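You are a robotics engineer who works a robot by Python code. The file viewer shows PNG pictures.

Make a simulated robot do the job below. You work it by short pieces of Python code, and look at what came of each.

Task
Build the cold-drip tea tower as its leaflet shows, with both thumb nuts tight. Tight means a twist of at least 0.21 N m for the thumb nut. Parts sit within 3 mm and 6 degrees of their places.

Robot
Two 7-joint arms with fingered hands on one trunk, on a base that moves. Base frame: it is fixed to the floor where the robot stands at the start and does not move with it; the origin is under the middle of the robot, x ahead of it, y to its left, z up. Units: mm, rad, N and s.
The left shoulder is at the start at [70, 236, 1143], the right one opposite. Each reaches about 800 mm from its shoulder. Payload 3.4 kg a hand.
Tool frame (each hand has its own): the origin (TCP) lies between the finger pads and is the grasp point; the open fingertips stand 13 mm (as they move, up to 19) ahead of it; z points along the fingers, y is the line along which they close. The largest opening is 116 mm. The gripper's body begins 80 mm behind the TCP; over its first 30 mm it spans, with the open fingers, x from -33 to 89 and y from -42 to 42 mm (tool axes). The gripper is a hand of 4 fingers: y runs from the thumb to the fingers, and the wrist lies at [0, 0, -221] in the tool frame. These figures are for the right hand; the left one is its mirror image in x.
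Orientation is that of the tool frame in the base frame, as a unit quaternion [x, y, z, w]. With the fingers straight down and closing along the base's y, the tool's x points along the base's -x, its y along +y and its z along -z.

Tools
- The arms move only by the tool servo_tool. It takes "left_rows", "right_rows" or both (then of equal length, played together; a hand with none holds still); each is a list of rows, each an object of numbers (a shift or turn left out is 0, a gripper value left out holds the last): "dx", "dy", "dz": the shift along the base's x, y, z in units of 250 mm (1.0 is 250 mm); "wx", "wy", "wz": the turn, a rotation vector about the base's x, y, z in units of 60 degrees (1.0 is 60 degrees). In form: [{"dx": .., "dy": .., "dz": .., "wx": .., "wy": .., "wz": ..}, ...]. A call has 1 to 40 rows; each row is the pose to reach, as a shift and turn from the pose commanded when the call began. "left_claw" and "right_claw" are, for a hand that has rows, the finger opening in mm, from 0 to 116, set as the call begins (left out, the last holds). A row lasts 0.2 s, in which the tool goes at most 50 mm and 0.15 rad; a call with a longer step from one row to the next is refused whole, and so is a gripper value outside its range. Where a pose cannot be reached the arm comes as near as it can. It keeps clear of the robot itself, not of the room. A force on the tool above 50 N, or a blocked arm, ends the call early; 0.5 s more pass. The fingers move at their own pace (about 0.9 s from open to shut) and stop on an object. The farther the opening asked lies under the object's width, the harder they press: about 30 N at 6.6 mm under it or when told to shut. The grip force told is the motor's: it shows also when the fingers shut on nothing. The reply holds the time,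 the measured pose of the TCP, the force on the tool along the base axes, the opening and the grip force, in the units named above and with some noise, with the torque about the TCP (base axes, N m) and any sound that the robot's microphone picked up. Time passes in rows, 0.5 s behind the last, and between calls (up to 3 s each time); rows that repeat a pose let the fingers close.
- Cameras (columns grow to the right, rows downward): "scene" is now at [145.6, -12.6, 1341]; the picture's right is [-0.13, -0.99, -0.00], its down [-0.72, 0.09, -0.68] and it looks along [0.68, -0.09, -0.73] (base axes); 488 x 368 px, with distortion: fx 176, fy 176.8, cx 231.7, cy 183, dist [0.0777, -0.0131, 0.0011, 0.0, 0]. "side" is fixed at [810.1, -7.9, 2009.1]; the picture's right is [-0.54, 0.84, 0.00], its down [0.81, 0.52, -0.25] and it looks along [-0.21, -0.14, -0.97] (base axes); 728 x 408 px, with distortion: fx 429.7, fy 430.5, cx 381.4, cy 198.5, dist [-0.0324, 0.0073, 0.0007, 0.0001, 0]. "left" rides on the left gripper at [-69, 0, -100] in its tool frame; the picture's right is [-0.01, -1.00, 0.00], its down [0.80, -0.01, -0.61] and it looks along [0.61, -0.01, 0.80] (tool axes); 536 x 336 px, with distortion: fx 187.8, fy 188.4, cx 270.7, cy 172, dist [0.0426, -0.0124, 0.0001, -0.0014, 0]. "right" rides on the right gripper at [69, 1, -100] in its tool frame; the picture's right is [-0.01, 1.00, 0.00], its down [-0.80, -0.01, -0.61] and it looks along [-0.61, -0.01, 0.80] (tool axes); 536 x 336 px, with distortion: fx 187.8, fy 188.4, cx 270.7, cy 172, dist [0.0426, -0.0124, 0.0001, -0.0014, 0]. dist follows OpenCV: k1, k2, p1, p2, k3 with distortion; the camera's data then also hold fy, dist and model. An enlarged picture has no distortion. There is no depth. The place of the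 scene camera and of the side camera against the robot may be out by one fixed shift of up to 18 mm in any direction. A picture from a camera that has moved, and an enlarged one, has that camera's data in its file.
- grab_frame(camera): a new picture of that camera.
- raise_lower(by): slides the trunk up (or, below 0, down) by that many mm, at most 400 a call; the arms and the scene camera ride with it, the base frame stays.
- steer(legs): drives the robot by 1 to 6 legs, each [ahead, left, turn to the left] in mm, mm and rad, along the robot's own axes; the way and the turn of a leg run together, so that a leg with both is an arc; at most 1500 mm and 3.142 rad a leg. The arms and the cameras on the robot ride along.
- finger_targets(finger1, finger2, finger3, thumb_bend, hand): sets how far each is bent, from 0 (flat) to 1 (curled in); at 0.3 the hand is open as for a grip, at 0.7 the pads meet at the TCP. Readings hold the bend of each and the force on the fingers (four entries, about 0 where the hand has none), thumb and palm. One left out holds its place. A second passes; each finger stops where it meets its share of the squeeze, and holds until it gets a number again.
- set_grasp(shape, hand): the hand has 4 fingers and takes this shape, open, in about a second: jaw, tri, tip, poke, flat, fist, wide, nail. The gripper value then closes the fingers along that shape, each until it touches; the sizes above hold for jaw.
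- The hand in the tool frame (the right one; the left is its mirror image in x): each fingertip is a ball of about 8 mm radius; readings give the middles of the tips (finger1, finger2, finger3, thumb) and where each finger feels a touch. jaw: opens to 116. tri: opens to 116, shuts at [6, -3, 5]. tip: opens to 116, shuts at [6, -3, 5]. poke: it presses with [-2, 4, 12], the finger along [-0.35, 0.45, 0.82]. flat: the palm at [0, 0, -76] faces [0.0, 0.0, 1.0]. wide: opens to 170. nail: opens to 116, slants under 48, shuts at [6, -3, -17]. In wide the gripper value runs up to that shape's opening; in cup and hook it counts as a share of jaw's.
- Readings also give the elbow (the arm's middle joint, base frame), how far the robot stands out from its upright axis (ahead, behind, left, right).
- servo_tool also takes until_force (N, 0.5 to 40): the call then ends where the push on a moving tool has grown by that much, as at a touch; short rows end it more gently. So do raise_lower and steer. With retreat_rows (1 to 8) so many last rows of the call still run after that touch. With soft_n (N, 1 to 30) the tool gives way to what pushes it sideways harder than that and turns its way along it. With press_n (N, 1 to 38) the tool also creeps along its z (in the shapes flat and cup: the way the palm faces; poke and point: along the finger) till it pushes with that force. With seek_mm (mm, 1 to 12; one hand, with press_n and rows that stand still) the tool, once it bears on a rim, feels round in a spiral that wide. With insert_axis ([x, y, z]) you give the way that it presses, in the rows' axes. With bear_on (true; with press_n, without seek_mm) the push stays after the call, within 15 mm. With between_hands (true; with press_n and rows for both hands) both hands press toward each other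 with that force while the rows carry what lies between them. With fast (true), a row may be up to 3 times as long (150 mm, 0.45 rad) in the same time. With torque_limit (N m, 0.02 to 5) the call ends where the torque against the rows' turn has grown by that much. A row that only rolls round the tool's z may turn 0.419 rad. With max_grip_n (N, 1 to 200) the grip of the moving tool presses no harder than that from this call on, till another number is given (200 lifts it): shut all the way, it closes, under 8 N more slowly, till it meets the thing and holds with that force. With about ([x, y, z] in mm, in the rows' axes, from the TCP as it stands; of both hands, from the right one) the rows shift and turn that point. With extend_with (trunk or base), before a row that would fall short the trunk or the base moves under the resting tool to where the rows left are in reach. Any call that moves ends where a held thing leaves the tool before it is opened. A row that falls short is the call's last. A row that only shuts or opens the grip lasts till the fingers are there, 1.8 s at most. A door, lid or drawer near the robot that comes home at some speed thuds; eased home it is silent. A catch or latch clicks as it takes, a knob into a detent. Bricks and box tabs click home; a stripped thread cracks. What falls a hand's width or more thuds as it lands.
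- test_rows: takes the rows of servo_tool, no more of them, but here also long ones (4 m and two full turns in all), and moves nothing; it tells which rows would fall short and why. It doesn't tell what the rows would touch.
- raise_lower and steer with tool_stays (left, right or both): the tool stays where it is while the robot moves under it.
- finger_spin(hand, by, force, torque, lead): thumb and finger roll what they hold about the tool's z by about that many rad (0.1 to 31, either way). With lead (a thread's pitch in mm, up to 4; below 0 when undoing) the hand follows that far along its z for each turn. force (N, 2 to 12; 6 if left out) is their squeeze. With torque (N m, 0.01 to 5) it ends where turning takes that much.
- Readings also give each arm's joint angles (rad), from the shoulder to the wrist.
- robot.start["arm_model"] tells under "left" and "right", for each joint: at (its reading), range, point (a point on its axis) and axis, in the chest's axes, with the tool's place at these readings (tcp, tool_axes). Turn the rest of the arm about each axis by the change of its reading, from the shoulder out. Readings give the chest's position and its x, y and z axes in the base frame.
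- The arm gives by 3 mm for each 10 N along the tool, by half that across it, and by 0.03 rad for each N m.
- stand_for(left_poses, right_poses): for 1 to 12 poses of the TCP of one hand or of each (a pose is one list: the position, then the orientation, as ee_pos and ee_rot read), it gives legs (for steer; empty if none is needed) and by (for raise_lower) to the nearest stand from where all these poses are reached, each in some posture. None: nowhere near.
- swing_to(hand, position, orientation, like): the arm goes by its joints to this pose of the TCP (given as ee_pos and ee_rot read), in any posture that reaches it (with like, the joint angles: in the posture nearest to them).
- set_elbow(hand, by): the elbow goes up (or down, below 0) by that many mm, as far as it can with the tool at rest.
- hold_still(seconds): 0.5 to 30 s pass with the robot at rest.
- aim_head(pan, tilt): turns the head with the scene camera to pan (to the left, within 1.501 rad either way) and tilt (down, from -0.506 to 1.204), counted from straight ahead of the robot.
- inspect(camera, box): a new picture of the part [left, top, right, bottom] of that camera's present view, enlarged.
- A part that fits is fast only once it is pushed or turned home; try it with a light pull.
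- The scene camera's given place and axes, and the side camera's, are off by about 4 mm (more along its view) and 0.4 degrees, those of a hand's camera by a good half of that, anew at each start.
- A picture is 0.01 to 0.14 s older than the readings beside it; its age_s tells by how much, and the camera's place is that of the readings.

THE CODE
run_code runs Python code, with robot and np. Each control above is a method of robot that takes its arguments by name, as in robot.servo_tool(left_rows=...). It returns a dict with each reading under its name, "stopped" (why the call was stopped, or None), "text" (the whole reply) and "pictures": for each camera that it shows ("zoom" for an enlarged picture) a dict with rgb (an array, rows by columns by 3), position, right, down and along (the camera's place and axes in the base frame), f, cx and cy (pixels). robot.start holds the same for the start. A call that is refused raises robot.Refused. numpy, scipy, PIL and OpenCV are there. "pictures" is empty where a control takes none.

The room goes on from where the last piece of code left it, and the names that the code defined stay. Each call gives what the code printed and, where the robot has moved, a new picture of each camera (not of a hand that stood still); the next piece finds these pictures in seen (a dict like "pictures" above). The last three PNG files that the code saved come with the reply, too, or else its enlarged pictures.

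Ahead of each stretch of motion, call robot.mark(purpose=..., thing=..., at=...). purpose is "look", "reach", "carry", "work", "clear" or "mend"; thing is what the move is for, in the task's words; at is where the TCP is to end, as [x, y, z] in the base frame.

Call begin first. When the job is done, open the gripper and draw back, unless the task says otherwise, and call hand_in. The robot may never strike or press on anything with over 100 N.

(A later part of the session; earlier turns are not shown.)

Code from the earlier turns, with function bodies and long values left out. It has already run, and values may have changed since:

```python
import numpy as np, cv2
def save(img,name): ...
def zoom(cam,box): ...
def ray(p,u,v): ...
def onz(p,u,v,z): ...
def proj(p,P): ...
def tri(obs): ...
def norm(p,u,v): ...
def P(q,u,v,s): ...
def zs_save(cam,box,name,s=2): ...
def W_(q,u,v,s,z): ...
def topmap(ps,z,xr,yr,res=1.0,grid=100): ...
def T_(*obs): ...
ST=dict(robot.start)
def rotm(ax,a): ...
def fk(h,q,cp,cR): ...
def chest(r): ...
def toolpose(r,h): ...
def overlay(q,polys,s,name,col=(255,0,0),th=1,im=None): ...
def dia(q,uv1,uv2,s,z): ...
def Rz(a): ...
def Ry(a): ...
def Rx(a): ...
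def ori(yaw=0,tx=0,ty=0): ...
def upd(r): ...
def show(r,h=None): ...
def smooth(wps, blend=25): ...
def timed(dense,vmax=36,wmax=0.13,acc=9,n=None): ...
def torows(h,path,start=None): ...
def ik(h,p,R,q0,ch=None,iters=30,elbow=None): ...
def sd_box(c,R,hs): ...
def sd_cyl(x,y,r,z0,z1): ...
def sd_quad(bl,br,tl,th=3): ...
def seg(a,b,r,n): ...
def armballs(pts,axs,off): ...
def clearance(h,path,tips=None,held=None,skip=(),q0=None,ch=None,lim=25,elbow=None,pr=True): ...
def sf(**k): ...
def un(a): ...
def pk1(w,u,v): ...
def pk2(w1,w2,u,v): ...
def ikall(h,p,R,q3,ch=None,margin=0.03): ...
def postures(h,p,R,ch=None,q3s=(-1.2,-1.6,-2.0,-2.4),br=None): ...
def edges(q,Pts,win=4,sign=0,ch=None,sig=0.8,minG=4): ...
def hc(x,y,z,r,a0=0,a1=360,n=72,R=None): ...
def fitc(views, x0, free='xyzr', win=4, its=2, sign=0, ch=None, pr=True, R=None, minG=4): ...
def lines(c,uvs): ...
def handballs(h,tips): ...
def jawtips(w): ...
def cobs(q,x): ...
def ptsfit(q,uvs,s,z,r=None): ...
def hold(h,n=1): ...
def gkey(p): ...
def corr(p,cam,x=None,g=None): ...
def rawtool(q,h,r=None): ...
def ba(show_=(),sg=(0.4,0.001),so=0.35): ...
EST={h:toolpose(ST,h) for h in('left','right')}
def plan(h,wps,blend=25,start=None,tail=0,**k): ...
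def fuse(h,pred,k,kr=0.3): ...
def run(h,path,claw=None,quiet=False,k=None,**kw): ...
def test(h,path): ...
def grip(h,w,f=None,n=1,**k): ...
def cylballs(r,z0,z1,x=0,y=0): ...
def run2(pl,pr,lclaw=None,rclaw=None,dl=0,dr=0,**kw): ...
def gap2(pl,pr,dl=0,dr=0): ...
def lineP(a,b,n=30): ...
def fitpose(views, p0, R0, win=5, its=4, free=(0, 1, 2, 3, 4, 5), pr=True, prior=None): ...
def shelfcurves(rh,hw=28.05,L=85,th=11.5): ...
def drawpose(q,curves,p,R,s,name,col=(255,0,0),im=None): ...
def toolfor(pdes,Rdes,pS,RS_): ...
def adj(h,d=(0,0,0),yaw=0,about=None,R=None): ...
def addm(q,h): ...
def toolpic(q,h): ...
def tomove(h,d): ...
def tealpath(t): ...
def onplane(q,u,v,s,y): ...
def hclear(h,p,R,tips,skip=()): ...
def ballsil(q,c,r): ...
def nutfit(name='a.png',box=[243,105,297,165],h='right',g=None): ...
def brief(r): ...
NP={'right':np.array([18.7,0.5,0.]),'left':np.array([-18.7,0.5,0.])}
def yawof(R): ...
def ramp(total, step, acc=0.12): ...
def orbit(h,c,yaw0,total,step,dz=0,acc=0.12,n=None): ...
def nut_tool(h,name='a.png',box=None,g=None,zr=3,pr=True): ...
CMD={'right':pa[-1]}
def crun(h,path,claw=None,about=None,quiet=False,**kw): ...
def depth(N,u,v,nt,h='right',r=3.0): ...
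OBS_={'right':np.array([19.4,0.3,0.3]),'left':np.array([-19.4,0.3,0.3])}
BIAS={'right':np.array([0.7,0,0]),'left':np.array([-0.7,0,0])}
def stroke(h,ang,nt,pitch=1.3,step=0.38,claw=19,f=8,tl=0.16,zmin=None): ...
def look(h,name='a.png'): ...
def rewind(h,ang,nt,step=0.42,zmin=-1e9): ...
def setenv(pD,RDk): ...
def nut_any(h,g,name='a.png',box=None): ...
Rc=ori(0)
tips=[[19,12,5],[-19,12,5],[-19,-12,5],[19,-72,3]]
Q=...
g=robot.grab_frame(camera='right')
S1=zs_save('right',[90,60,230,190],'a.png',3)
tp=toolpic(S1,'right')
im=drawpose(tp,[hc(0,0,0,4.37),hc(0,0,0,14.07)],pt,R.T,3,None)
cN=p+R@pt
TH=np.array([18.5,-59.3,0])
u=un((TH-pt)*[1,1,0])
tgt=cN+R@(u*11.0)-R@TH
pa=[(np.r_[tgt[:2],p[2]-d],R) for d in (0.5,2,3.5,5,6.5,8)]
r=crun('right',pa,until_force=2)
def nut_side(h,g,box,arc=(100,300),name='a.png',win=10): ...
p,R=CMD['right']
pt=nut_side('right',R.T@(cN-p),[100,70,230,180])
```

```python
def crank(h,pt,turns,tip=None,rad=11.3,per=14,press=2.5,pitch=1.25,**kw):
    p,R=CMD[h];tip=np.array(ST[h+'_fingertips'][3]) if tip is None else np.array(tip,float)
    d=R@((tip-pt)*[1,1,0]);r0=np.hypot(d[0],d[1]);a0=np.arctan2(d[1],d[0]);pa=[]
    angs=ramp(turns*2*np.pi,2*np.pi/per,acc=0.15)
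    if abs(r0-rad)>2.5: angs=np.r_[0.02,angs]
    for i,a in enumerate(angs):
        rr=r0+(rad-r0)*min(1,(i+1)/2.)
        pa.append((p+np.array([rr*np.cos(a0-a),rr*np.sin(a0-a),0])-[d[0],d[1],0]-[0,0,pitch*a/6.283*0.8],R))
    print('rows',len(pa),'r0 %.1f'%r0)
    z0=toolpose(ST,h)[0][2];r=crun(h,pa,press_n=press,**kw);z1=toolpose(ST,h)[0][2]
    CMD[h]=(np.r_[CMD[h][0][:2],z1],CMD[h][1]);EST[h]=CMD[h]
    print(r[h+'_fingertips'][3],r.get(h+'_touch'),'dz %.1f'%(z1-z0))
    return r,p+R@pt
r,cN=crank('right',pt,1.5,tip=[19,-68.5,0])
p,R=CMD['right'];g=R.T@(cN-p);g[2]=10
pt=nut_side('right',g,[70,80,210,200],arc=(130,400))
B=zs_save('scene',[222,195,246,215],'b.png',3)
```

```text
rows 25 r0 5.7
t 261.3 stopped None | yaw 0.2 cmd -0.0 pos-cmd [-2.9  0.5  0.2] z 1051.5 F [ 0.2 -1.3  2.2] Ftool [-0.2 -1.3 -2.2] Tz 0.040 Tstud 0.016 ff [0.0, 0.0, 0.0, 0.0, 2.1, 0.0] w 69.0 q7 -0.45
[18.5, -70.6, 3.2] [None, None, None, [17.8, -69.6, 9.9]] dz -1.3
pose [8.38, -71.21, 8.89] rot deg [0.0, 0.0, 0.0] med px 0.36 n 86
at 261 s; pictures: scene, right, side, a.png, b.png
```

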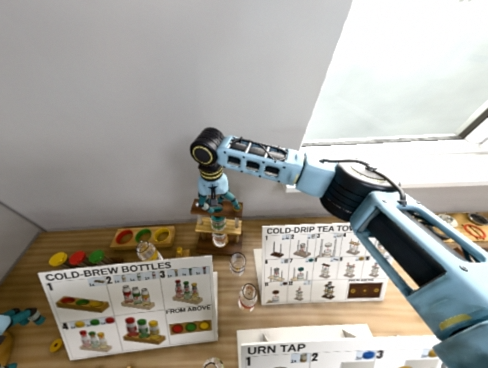

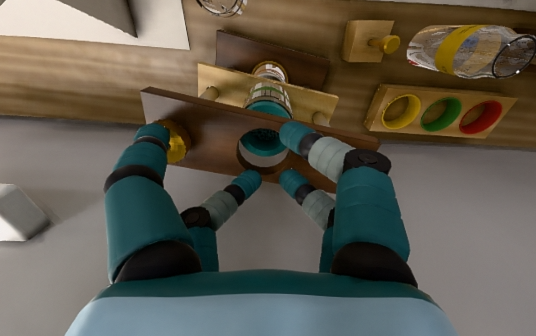

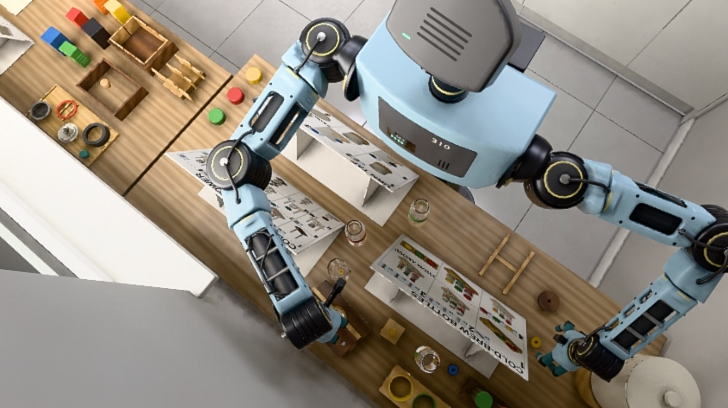

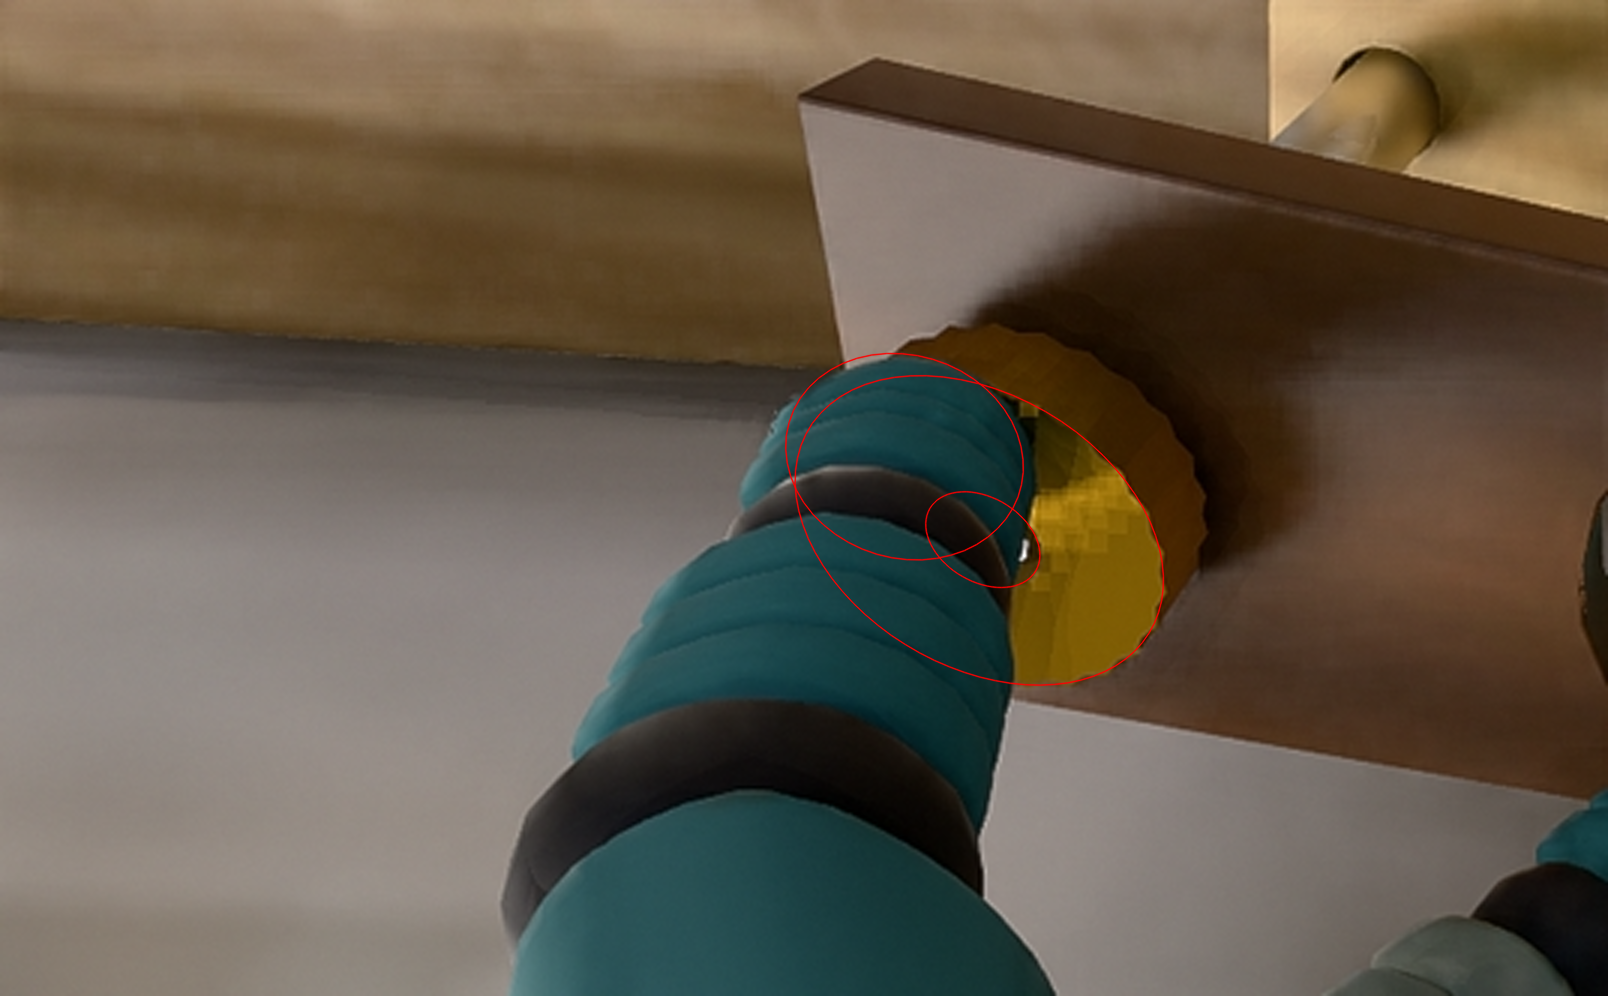

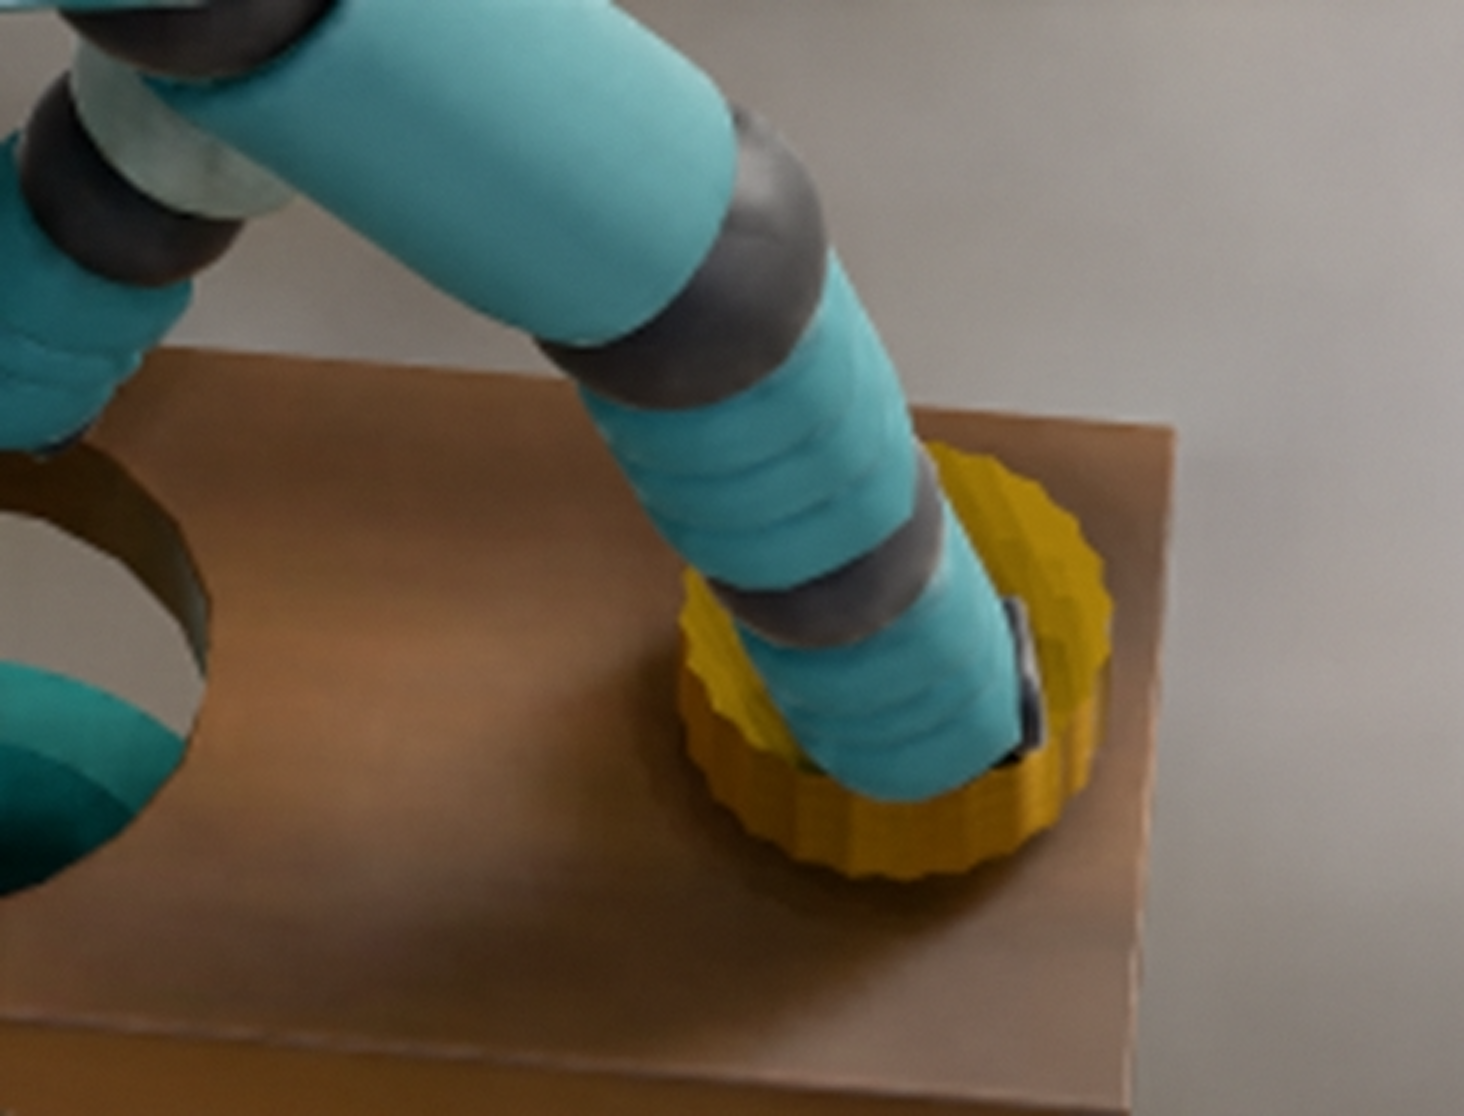

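```python
import inspect as _i
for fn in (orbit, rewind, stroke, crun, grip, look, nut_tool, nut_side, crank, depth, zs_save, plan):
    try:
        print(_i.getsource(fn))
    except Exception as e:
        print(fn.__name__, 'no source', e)
print(EST['right'], CMD['right'])
print(NP, OBS_, BIAS)
g1=zs_save('scene',[215,190,255,220],'a.png',3)
g2=zs_save('right',[190,50,350,215],'b.png',3)
g3=zs_save('side',[275,270,385,370],'c.png',2)
```

```text
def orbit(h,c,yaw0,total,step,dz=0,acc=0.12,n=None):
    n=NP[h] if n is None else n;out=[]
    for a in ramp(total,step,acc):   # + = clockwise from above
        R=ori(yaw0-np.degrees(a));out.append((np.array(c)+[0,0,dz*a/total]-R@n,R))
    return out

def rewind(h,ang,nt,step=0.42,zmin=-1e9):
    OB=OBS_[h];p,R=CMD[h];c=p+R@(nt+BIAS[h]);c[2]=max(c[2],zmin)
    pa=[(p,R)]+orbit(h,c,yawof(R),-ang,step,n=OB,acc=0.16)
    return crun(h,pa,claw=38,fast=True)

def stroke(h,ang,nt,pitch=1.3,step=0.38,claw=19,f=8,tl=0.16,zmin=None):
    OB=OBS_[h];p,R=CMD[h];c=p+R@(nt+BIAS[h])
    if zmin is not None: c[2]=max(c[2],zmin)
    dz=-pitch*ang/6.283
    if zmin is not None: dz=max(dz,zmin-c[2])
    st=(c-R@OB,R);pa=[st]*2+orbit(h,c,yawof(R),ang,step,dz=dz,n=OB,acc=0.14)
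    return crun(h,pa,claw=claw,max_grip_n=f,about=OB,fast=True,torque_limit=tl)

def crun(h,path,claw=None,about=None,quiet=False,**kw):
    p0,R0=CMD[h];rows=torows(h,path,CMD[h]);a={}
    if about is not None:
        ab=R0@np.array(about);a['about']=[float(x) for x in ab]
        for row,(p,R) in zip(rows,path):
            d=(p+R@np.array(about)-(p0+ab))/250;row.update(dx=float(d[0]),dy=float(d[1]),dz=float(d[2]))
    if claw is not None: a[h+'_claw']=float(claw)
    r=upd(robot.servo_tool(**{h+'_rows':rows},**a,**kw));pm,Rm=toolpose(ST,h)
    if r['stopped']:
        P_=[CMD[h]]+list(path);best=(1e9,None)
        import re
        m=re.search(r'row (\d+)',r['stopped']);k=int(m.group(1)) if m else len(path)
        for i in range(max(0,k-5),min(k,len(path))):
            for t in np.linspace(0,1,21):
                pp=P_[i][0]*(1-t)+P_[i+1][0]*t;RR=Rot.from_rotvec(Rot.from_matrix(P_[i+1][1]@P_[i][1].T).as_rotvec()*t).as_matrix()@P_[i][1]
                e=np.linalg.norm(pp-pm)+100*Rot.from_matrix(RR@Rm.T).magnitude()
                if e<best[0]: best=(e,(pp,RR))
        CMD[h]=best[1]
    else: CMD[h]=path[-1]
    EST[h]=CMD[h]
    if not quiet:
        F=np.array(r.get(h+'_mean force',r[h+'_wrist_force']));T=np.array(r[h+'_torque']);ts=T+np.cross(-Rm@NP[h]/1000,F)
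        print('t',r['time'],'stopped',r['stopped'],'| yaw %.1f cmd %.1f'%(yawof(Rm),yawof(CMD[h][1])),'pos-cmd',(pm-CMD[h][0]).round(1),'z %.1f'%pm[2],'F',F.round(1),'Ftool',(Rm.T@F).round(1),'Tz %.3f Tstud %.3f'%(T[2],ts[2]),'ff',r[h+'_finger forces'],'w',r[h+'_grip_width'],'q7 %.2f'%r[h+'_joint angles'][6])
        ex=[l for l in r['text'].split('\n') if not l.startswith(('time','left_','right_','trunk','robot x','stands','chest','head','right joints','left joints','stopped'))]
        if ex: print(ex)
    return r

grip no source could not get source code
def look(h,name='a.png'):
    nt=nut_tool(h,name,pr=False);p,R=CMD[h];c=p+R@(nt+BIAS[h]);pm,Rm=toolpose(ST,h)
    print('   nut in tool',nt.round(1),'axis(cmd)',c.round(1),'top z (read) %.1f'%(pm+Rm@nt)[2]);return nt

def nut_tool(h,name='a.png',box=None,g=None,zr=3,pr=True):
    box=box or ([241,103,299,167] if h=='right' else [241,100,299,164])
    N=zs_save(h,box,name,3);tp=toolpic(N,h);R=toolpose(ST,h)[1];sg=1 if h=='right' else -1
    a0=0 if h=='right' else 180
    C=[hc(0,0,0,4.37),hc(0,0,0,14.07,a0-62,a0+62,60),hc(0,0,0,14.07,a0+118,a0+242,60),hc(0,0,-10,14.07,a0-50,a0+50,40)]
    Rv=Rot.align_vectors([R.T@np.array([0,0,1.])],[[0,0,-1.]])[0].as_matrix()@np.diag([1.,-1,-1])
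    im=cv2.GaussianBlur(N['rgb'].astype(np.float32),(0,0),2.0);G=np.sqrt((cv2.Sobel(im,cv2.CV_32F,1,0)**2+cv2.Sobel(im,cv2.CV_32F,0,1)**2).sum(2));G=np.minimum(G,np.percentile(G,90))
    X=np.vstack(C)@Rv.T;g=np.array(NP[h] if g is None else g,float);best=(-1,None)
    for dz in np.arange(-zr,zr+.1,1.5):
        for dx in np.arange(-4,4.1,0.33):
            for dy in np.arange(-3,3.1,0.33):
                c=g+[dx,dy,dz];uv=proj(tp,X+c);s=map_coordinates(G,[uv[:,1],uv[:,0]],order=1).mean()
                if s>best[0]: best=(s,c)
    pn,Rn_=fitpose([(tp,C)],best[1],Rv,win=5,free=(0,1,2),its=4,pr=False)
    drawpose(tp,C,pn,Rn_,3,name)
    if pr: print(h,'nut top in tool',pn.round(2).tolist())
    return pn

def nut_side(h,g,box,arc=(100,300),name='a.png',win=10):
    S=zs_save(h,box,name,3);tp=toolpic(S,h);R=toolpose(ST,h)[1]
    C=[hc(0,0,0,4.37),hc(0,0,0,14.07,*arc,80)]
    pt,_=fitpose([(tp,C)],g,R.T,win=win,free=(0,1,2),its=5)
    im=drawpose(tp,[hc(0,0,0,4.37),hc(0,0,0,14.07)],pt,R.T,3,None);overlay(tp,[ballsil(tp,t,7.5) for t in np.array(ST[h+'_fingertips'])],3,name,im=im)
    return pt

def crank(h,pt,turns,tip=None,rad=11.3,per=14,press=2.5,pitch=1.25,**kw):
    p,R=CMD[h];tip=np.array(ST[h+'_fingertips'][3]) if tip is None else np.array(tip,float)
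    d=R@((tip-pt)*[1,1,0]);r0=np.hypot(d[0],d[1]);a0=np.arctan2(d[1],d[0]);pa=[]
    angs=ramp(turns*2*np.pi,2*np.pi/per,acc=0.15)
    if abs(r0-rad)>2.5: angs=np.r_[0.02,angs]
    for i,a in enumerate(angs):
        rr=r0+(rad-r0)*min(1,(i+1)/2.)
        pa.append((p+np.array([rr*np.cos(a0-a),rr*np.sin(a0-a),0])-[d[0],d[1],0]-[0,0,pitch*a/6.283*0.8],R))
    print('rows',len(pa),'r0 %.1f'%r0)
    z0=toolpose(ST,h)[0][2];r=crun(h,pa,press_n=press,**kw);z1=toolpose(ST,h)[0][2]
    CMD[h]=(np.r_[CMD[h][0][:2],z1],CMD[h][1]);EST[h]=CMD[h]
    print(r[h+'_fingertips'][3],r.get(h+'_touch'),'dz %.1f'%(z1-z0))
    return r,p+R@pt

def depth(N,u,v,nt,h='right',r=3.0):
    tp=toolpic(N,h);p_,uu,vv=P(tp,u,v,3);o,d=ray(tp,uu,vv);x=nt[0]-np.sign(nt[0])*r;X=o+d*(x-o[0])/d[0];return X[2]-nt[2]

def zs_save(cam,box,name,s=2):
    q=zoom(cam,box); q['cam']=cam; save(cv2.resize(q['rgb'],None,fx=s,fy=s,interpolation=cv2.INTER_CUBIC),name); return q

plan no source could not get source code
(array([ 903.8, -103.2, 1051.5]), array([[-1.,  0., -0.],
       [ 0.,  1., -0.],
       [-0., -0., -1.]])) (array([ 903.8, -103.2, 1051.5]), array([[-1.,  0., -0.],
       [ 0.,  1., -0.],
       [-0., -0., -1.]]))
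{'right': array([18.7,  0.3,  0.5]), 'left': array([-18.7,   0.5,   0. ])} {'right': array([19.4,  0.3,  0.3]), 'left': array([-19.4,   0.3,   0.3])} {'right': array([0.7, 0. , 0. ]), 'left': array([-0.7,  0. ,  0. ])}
at 261 s; pictures: a.png, b.png, c.png
```

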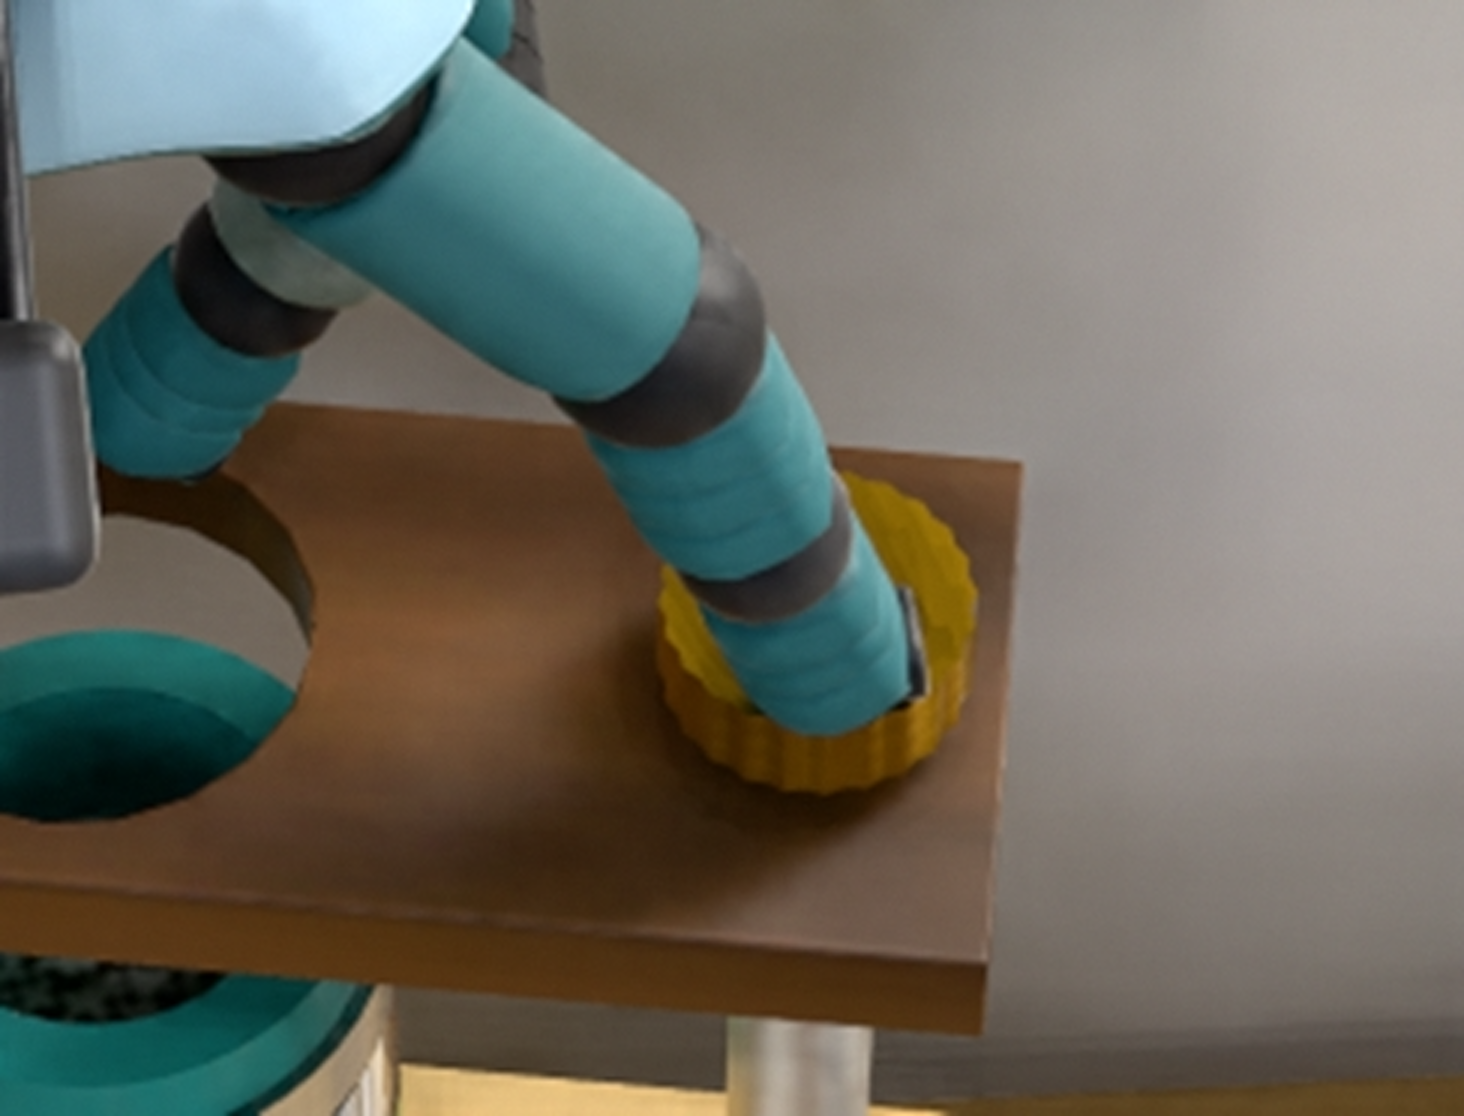

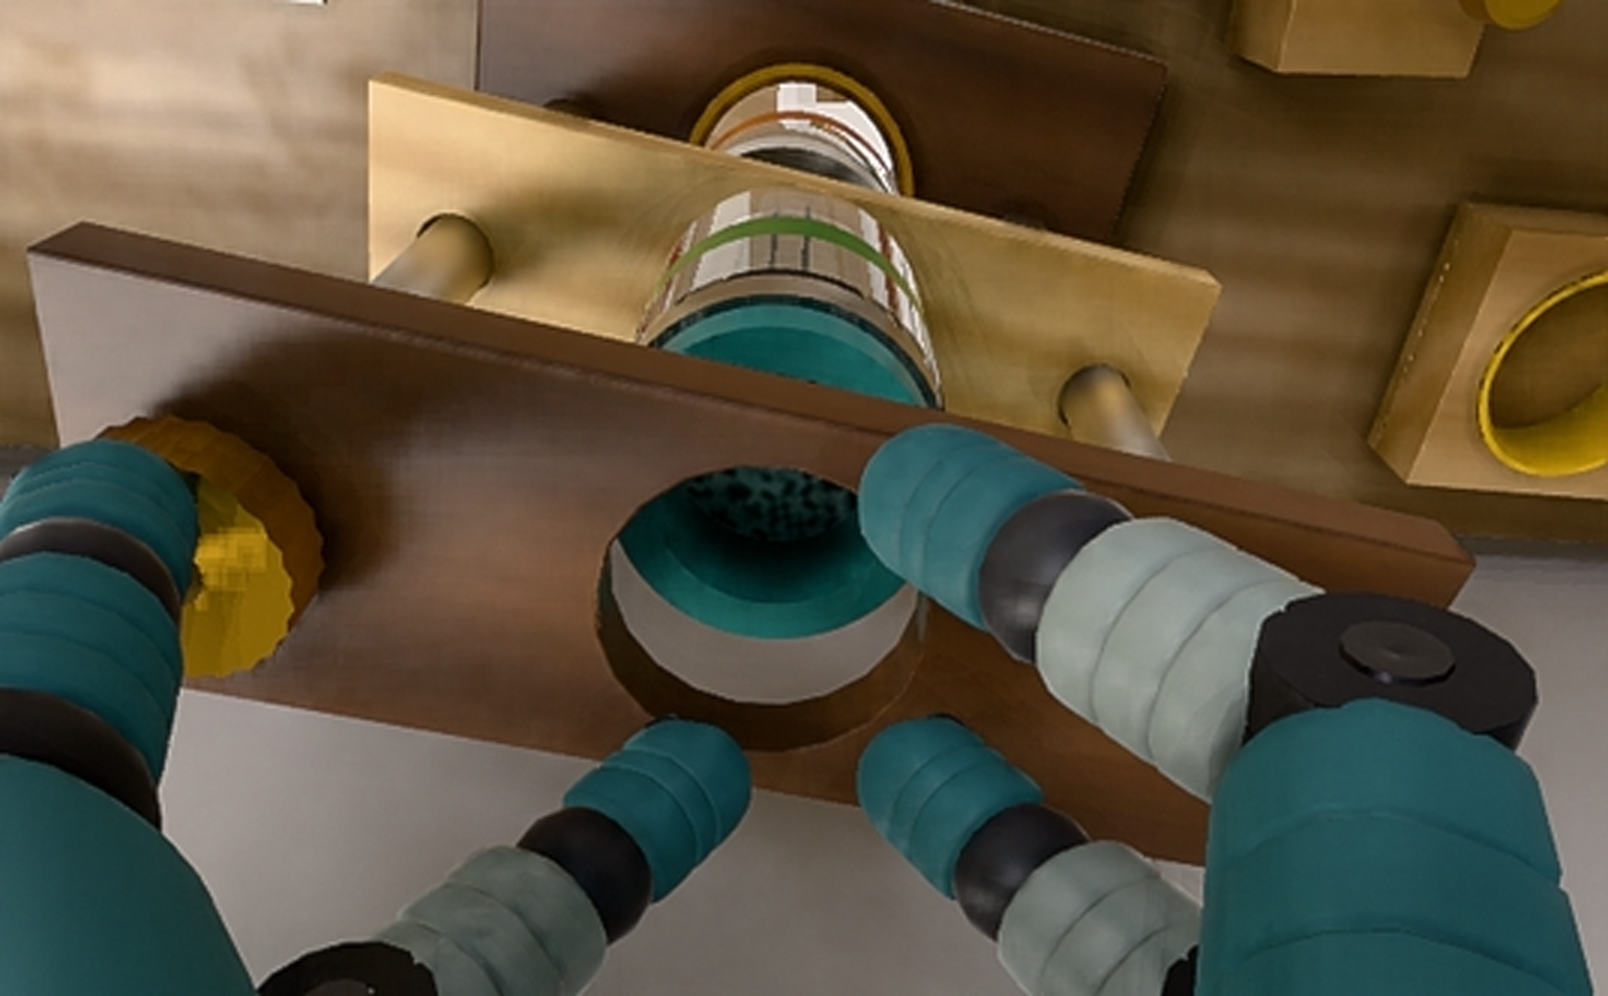

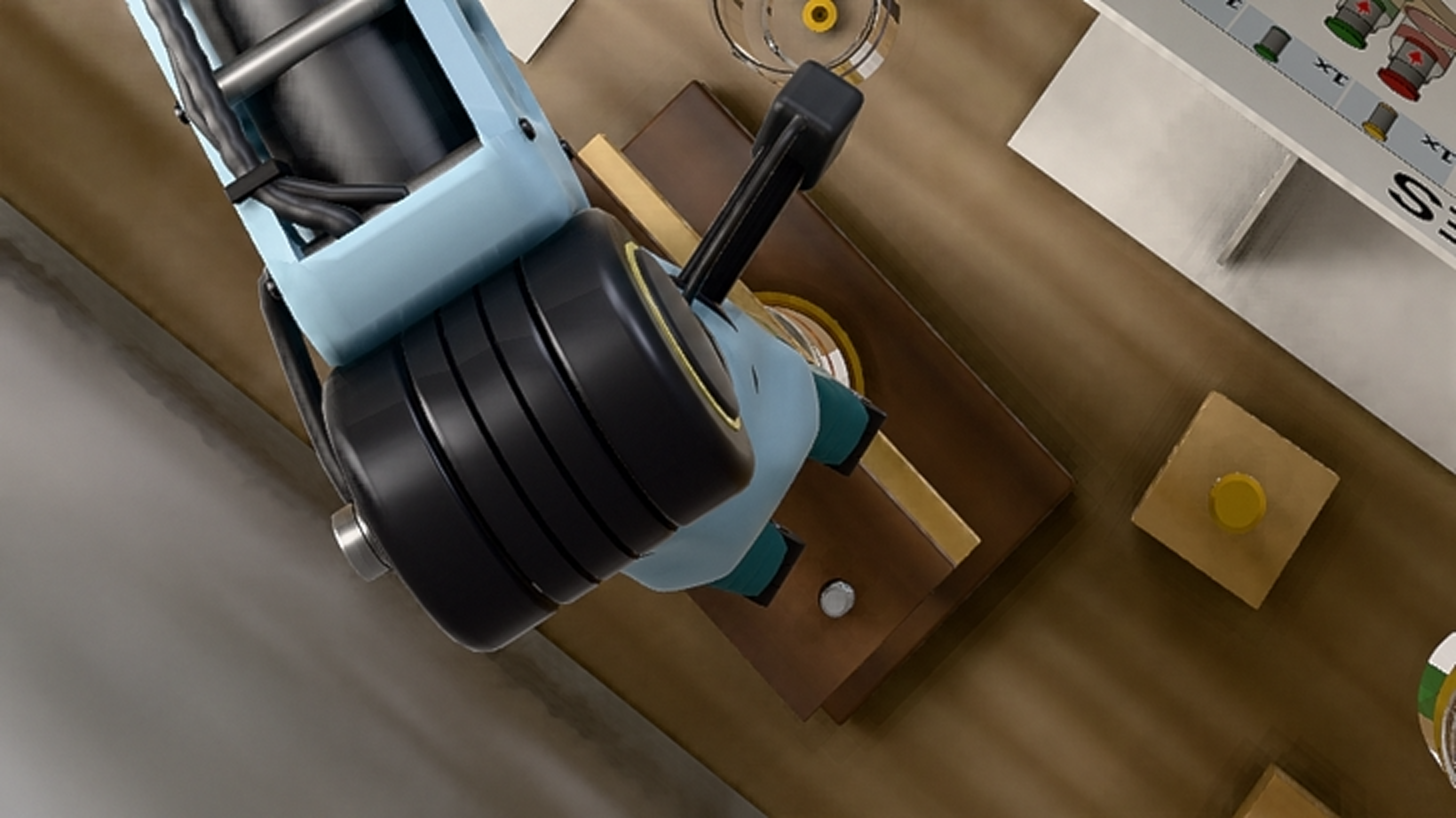

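```python
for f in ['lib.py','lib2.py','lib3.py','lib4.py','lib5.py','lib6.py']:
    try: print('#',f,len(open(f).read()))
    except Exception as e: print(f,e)
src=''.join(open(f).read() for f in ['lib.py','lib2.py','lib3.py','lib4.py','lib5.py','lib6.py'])
import re
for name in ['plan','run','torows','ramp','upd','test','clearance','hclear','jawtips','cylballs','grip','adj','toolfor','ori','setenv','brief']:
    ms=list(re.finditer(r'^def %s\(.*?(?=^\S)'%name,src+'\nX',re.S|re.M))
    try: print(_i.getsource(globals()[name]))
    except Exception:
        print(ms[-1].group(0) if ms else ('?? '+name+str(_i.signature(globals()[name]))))
print(ST['right_joint angles'],toolpose(ST,'right'),ST['right_fingertips'])
print(ST['text'])
```

```text
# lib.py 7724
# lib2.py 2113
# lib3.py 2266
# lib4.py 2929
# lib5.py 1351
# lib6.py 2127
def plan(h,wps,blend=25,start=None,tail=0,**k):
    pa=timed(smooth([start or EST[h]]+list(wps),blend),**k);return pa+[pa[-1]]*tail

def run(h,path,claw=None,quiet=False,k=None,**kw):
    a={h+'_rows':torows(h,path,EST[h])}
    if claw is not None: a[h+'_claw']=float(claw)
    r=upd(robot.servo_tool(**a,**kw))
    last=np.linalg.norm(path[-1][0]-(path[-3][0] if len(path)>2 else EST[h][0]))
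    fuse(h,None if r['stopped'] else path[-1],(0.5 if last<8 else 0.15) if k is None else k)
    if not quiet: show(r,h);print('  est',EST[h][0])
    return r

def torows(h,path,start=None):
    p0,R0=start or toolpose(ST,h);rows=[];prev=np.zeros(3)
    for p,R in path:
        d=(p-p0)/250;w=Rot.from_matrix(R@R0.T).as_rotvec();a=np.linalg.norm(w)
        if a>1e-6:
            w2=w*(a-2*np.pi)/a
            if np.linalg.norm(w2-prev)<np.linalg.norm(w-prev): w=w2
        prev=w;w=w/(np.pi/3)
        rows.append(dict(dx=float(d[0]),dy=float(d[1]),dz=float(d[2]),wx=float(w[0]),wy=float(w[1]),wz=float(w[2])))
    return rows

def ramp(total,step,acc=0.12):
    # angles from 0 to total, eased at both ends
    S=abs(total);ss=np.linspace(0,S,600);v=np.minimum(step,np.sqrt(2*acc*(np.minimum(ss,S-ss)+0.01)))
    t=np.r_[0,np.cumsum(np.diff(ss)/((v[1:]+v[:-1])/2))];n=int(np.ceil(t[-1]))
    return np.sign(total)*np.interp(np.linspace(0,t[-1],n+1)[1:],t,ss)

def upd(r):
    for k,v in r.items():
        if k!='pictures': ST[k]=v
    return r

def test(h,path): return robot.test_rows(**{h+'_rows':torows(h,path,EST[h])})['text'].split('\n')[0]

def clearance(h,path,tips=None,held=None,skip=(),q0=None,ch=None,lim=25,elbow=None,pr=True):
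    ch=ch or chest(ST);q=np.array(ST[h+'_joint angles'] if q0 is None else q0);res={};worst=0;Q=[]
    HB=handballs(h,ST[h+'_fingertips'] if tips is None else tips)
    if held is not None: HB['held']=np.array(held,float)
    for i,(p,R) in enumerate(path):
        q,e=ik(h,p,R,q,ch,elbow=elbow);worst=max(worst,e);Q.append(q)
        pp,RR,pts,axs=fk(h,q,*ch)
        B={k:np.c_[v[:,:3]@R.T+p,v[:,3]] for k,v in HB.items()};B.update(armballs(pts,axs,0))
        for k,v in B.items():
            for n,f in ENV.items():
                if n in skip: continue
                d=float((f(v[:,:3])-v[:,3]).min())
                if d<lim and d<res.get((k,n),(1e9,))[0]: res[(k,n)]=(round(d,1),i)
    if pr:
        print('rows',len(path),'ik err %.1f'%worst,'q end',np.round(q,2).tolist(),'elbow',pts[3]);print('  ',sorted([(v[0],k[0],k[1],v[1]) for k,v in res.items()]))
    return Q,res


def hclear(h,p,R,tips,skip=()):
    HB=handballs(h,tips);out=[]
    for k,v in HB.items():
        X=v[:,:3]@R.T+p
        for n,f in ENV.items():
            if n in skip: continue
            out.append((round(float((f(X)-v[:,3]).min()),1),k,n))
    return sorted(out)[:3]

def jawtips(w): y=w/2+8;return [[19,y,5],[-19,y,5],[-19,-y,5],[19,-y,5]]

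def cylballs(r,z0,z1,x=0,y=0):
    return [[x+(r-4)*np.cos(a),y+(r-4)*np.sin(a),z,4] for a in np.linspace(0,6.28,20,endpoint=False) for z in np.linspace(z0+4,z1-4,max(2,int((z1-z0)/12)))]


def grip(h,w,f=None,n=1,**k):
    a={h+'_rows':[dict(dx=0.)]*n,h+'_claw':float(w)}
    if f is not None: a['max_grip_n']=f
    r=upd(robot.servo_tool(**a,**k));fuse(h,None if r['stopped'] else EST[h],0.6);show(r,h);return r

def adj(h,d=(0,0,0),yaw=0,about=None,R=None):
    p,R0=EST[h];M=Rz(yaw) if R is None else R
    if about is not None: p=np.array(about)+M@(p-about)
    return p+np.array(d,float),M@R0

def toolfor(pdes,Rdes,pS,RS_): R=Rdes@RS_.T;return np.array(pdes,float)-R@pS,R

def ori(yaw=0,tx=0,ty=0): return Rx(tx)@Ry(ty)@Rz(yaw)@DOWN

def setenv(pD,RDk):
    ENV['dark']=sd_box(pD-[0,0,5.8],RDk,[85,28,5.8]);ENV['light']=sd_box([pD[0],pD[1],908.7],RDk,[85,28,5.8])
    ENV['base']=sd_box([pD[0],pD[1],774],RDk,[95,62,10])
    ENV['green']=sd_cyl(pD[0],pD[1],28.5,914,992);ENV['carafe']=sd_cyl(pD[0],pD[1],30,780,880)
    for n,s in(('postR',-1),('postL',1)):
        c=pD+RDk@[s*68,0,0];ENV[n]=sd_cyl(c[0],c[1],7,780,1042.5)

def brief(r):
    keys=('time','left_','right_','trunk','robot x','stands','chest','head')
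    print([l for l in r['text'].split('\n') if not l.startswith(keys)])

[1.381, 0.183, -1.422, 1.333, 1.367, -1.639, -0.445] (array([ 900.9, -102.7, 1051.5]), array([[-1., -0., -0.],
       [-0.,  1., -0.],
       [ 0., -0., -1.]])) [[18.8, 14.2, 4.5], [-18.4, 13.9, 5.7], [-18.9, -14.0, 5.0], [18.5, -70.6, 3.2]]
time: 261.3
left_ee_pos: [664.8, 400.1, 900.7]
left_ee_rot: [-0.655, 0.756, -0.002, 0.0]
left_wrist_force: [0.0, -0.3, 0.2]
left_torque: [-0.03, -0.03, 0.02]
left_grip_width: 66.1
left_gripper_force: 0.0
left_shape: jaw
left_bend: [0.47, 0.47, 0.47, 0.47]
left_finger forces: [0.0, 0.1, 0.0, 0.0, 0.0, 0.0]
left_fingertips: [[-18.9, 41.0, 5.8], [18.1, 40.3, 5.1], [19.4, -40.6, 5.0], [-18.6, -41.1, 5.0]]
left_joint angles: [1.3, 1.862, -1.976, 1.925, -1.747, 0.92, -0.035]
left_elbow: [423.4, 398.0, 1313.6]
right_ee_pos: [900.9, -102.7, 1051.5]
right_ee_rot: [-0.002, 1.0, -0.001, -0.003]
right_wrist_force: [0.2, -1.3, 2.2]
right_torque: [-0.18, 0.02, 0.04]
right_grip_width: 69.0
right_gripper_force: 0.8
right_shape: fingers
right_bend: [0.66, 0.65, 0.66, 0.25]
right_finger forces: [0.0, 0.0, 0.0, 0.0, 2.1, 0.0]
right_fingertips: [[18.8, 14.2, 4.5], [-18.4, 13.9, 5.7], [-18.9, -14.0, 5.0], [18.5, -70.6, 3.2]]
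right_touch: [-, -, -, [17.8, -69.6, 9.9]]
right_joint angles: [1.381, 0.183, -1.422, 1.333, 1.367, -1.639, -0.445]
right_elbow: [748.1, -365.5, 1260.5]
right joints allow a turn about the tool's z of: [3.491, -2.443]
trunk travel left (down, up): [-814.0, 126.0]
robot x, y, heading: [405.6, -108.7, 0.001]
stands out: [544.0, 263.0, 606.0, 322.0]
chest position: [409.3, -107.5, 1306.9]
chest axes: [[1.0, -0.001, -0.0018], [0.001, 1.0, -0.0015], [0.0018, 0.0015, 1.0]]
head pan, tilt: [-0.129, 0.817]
at 261 s; pictures: none, as the robot has not moved
```

```python
h='right'
pt2=nut_side(h,pt,[180,100,260,175],arc=(20,170),name='a.png',win=8)
print(pt,pt2)
p0,R0=CMD[h];cn=p0+R0@pt;print('nut (cmd frame)',cn,'(read frame)',toolpose(ST,h)[0]+R0@pt)
OB=OBS_[h]
cn=np.array([894.4,-174.6,1043.0])
pa=[(p0+[0,0,6],R0),(p0+[0,0,14],R0),(p0+[0,0,18],R0)]
mid=[]
A=ramp(np.radians(130),0.30,0.12)
for a in A:
    t=a/A[-1];R=ori(np.degrees(a));s=min(1,t/0.75);s=s*s*(3-2*s)
    n=np.array(pt)*[1,1,0]*(1-s)+OB*[1,1,0]*s
    z=p0[2]+18 if t<0.75 else p0[2]+18+(cn[2]+0.3+10-p0[2]-18)*((t-0.75)/0.25)
    c=cn-R@n;mid.append((np.r_[c[:2],z],R))
R=ori(130);mid+=[(cn+[0,0,4]-R@OB,R),(cn-R@OB,R)]
Q,_=clearance(h,pa+mid,tips=jawtips(38),skip=('postR',))
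print(np.round([m[0] for m in mid],1))
```

```text
pose [7.4, -72.17, 10.57] rot deg [0.0, 0.0, 0.0] med px 0.47 n 84
[  8.4 -71.2   8.9] [  7.4 -72.2  10.6]
nut (cmd frame) [ 895.4 -174.4 1042.6] (read frame) [ 892.5 -173.9 1042.6]
rows 15 ik err 0.0 q end [1.41, 0.41, -1.5, 1.58, 1.43, -1.57, -2.68] elbow [ 735.1 -426.5 1268. ]
   [(1.5, 'fingers', 'dark', 14), (19.4, 'fingers', 'postL', 0)]
[[ 896.  -103.6 1069.5]
 [ 884.  -109.4 1069.5]
 [ 875.5 -124.7 1069.5]
 [ 877.  -141.  1069.5]
 [ 884.9 -151.9 1069.5]
 [ 892.2 -155.5 1069.5]
 [ 892.3 -155.3 1069.5]
 [ 887.1 -156.6 1061.9]
 [ 883.7 -158.4 1056.1]
 [ 882.2 -159.5 1053.3]
 [ 882.2 -159.5 1047.3]
 [ 882.2 -159.5 1043.3]]
at 261 s; pictures: a.png
```

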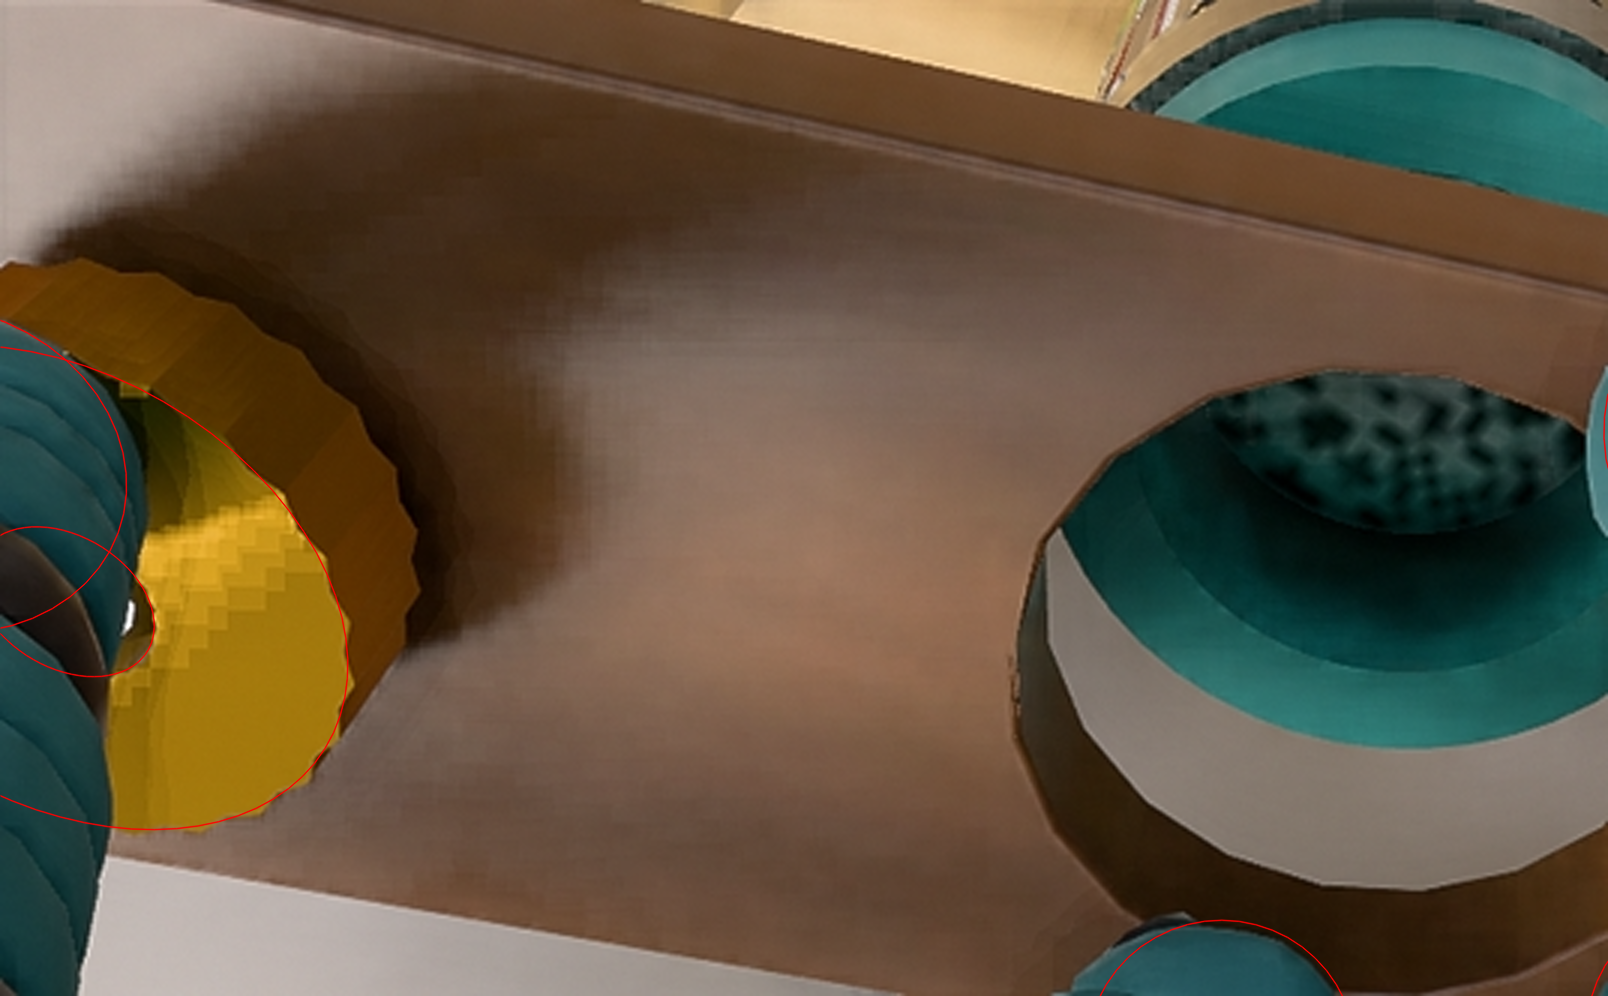

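```python
h='right';OB=OBS_[h]
cn=np.array([894.0,-174.8,1043.8])
robot.mark(purpose='reach',thing='right thumb nut',at=(cn-ori(135)@OB).round(0).tolist())
p0,R0=CMD[h]
crun(h,[(p0+[0,0,7],R0),(p0+[0,0,17],R0)])
mid=[];A=ramp(np.radians(135),0.145,0.08)
for a in A:
    t=a/A[-1];R=ori(np.degrees(a));s=min(1,t/0.72);s=s*s*(3-2*s)
    n=np.array(pt)*[1,1,0]*(1-s)+OB*[1,1,0]*s
    u=np.clip((t-0.6)/0.4,0,1);z=(p0[2]+18)*(1-u)+(cn[2]+9)*u
    c=cn-R@n;mid.append((np.r_[c[:2],z],R))
R=ori(135);mid+=[(cn+[0,0,3]-R@OB,R),(cn-R@OB,R)]
print(len(mid))
r=crun(h,mid,claw=38,max_grip_n=14)
print(r['right_shape'],r['right_fingertips'])
nt=look(h)
```

```text
t 262.1 stopped None | yaw 0.2 cmd -0.0 pos-cmd [-1.5 -0.1 -1.8] z 1066.7 F [ 0.3  0.5 -0.1] Ftool [-0.3  0.5  0.1] Tz 0.000 Tstud 0.009 ff [0.0, 0.0, 0.0, 0.1, 0.0, 0.0] w 66.5 q7 -0.44
20
t 266.5 stopped None | yaw 135.3 cmd 135.0 pos-cmd [-1.4 -0.   0.1] z 1044.2 F [ 0.1 -0.2 -0.3] Ftool [0.2 0.1 0.3] Tz 0.020 Tstud 0.021 ff [0.1, 0.0, 0.1, 0.0, 0.0, 0.1] w 37.4 q7 -2.75
tip [[18.9, 26.4, 4.6], [-19.2, 26.6, 6.2], [-19.3, -27.9, 5.0], [18.2, -26.8, 4.8]]
   nut in tool [20.  -0.9  0.6] axis(cmd) [ 895.7 -174.9 1043.5] top z (read) 1043.6
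at 266 s; pictures: scene, right, side, a.png
```

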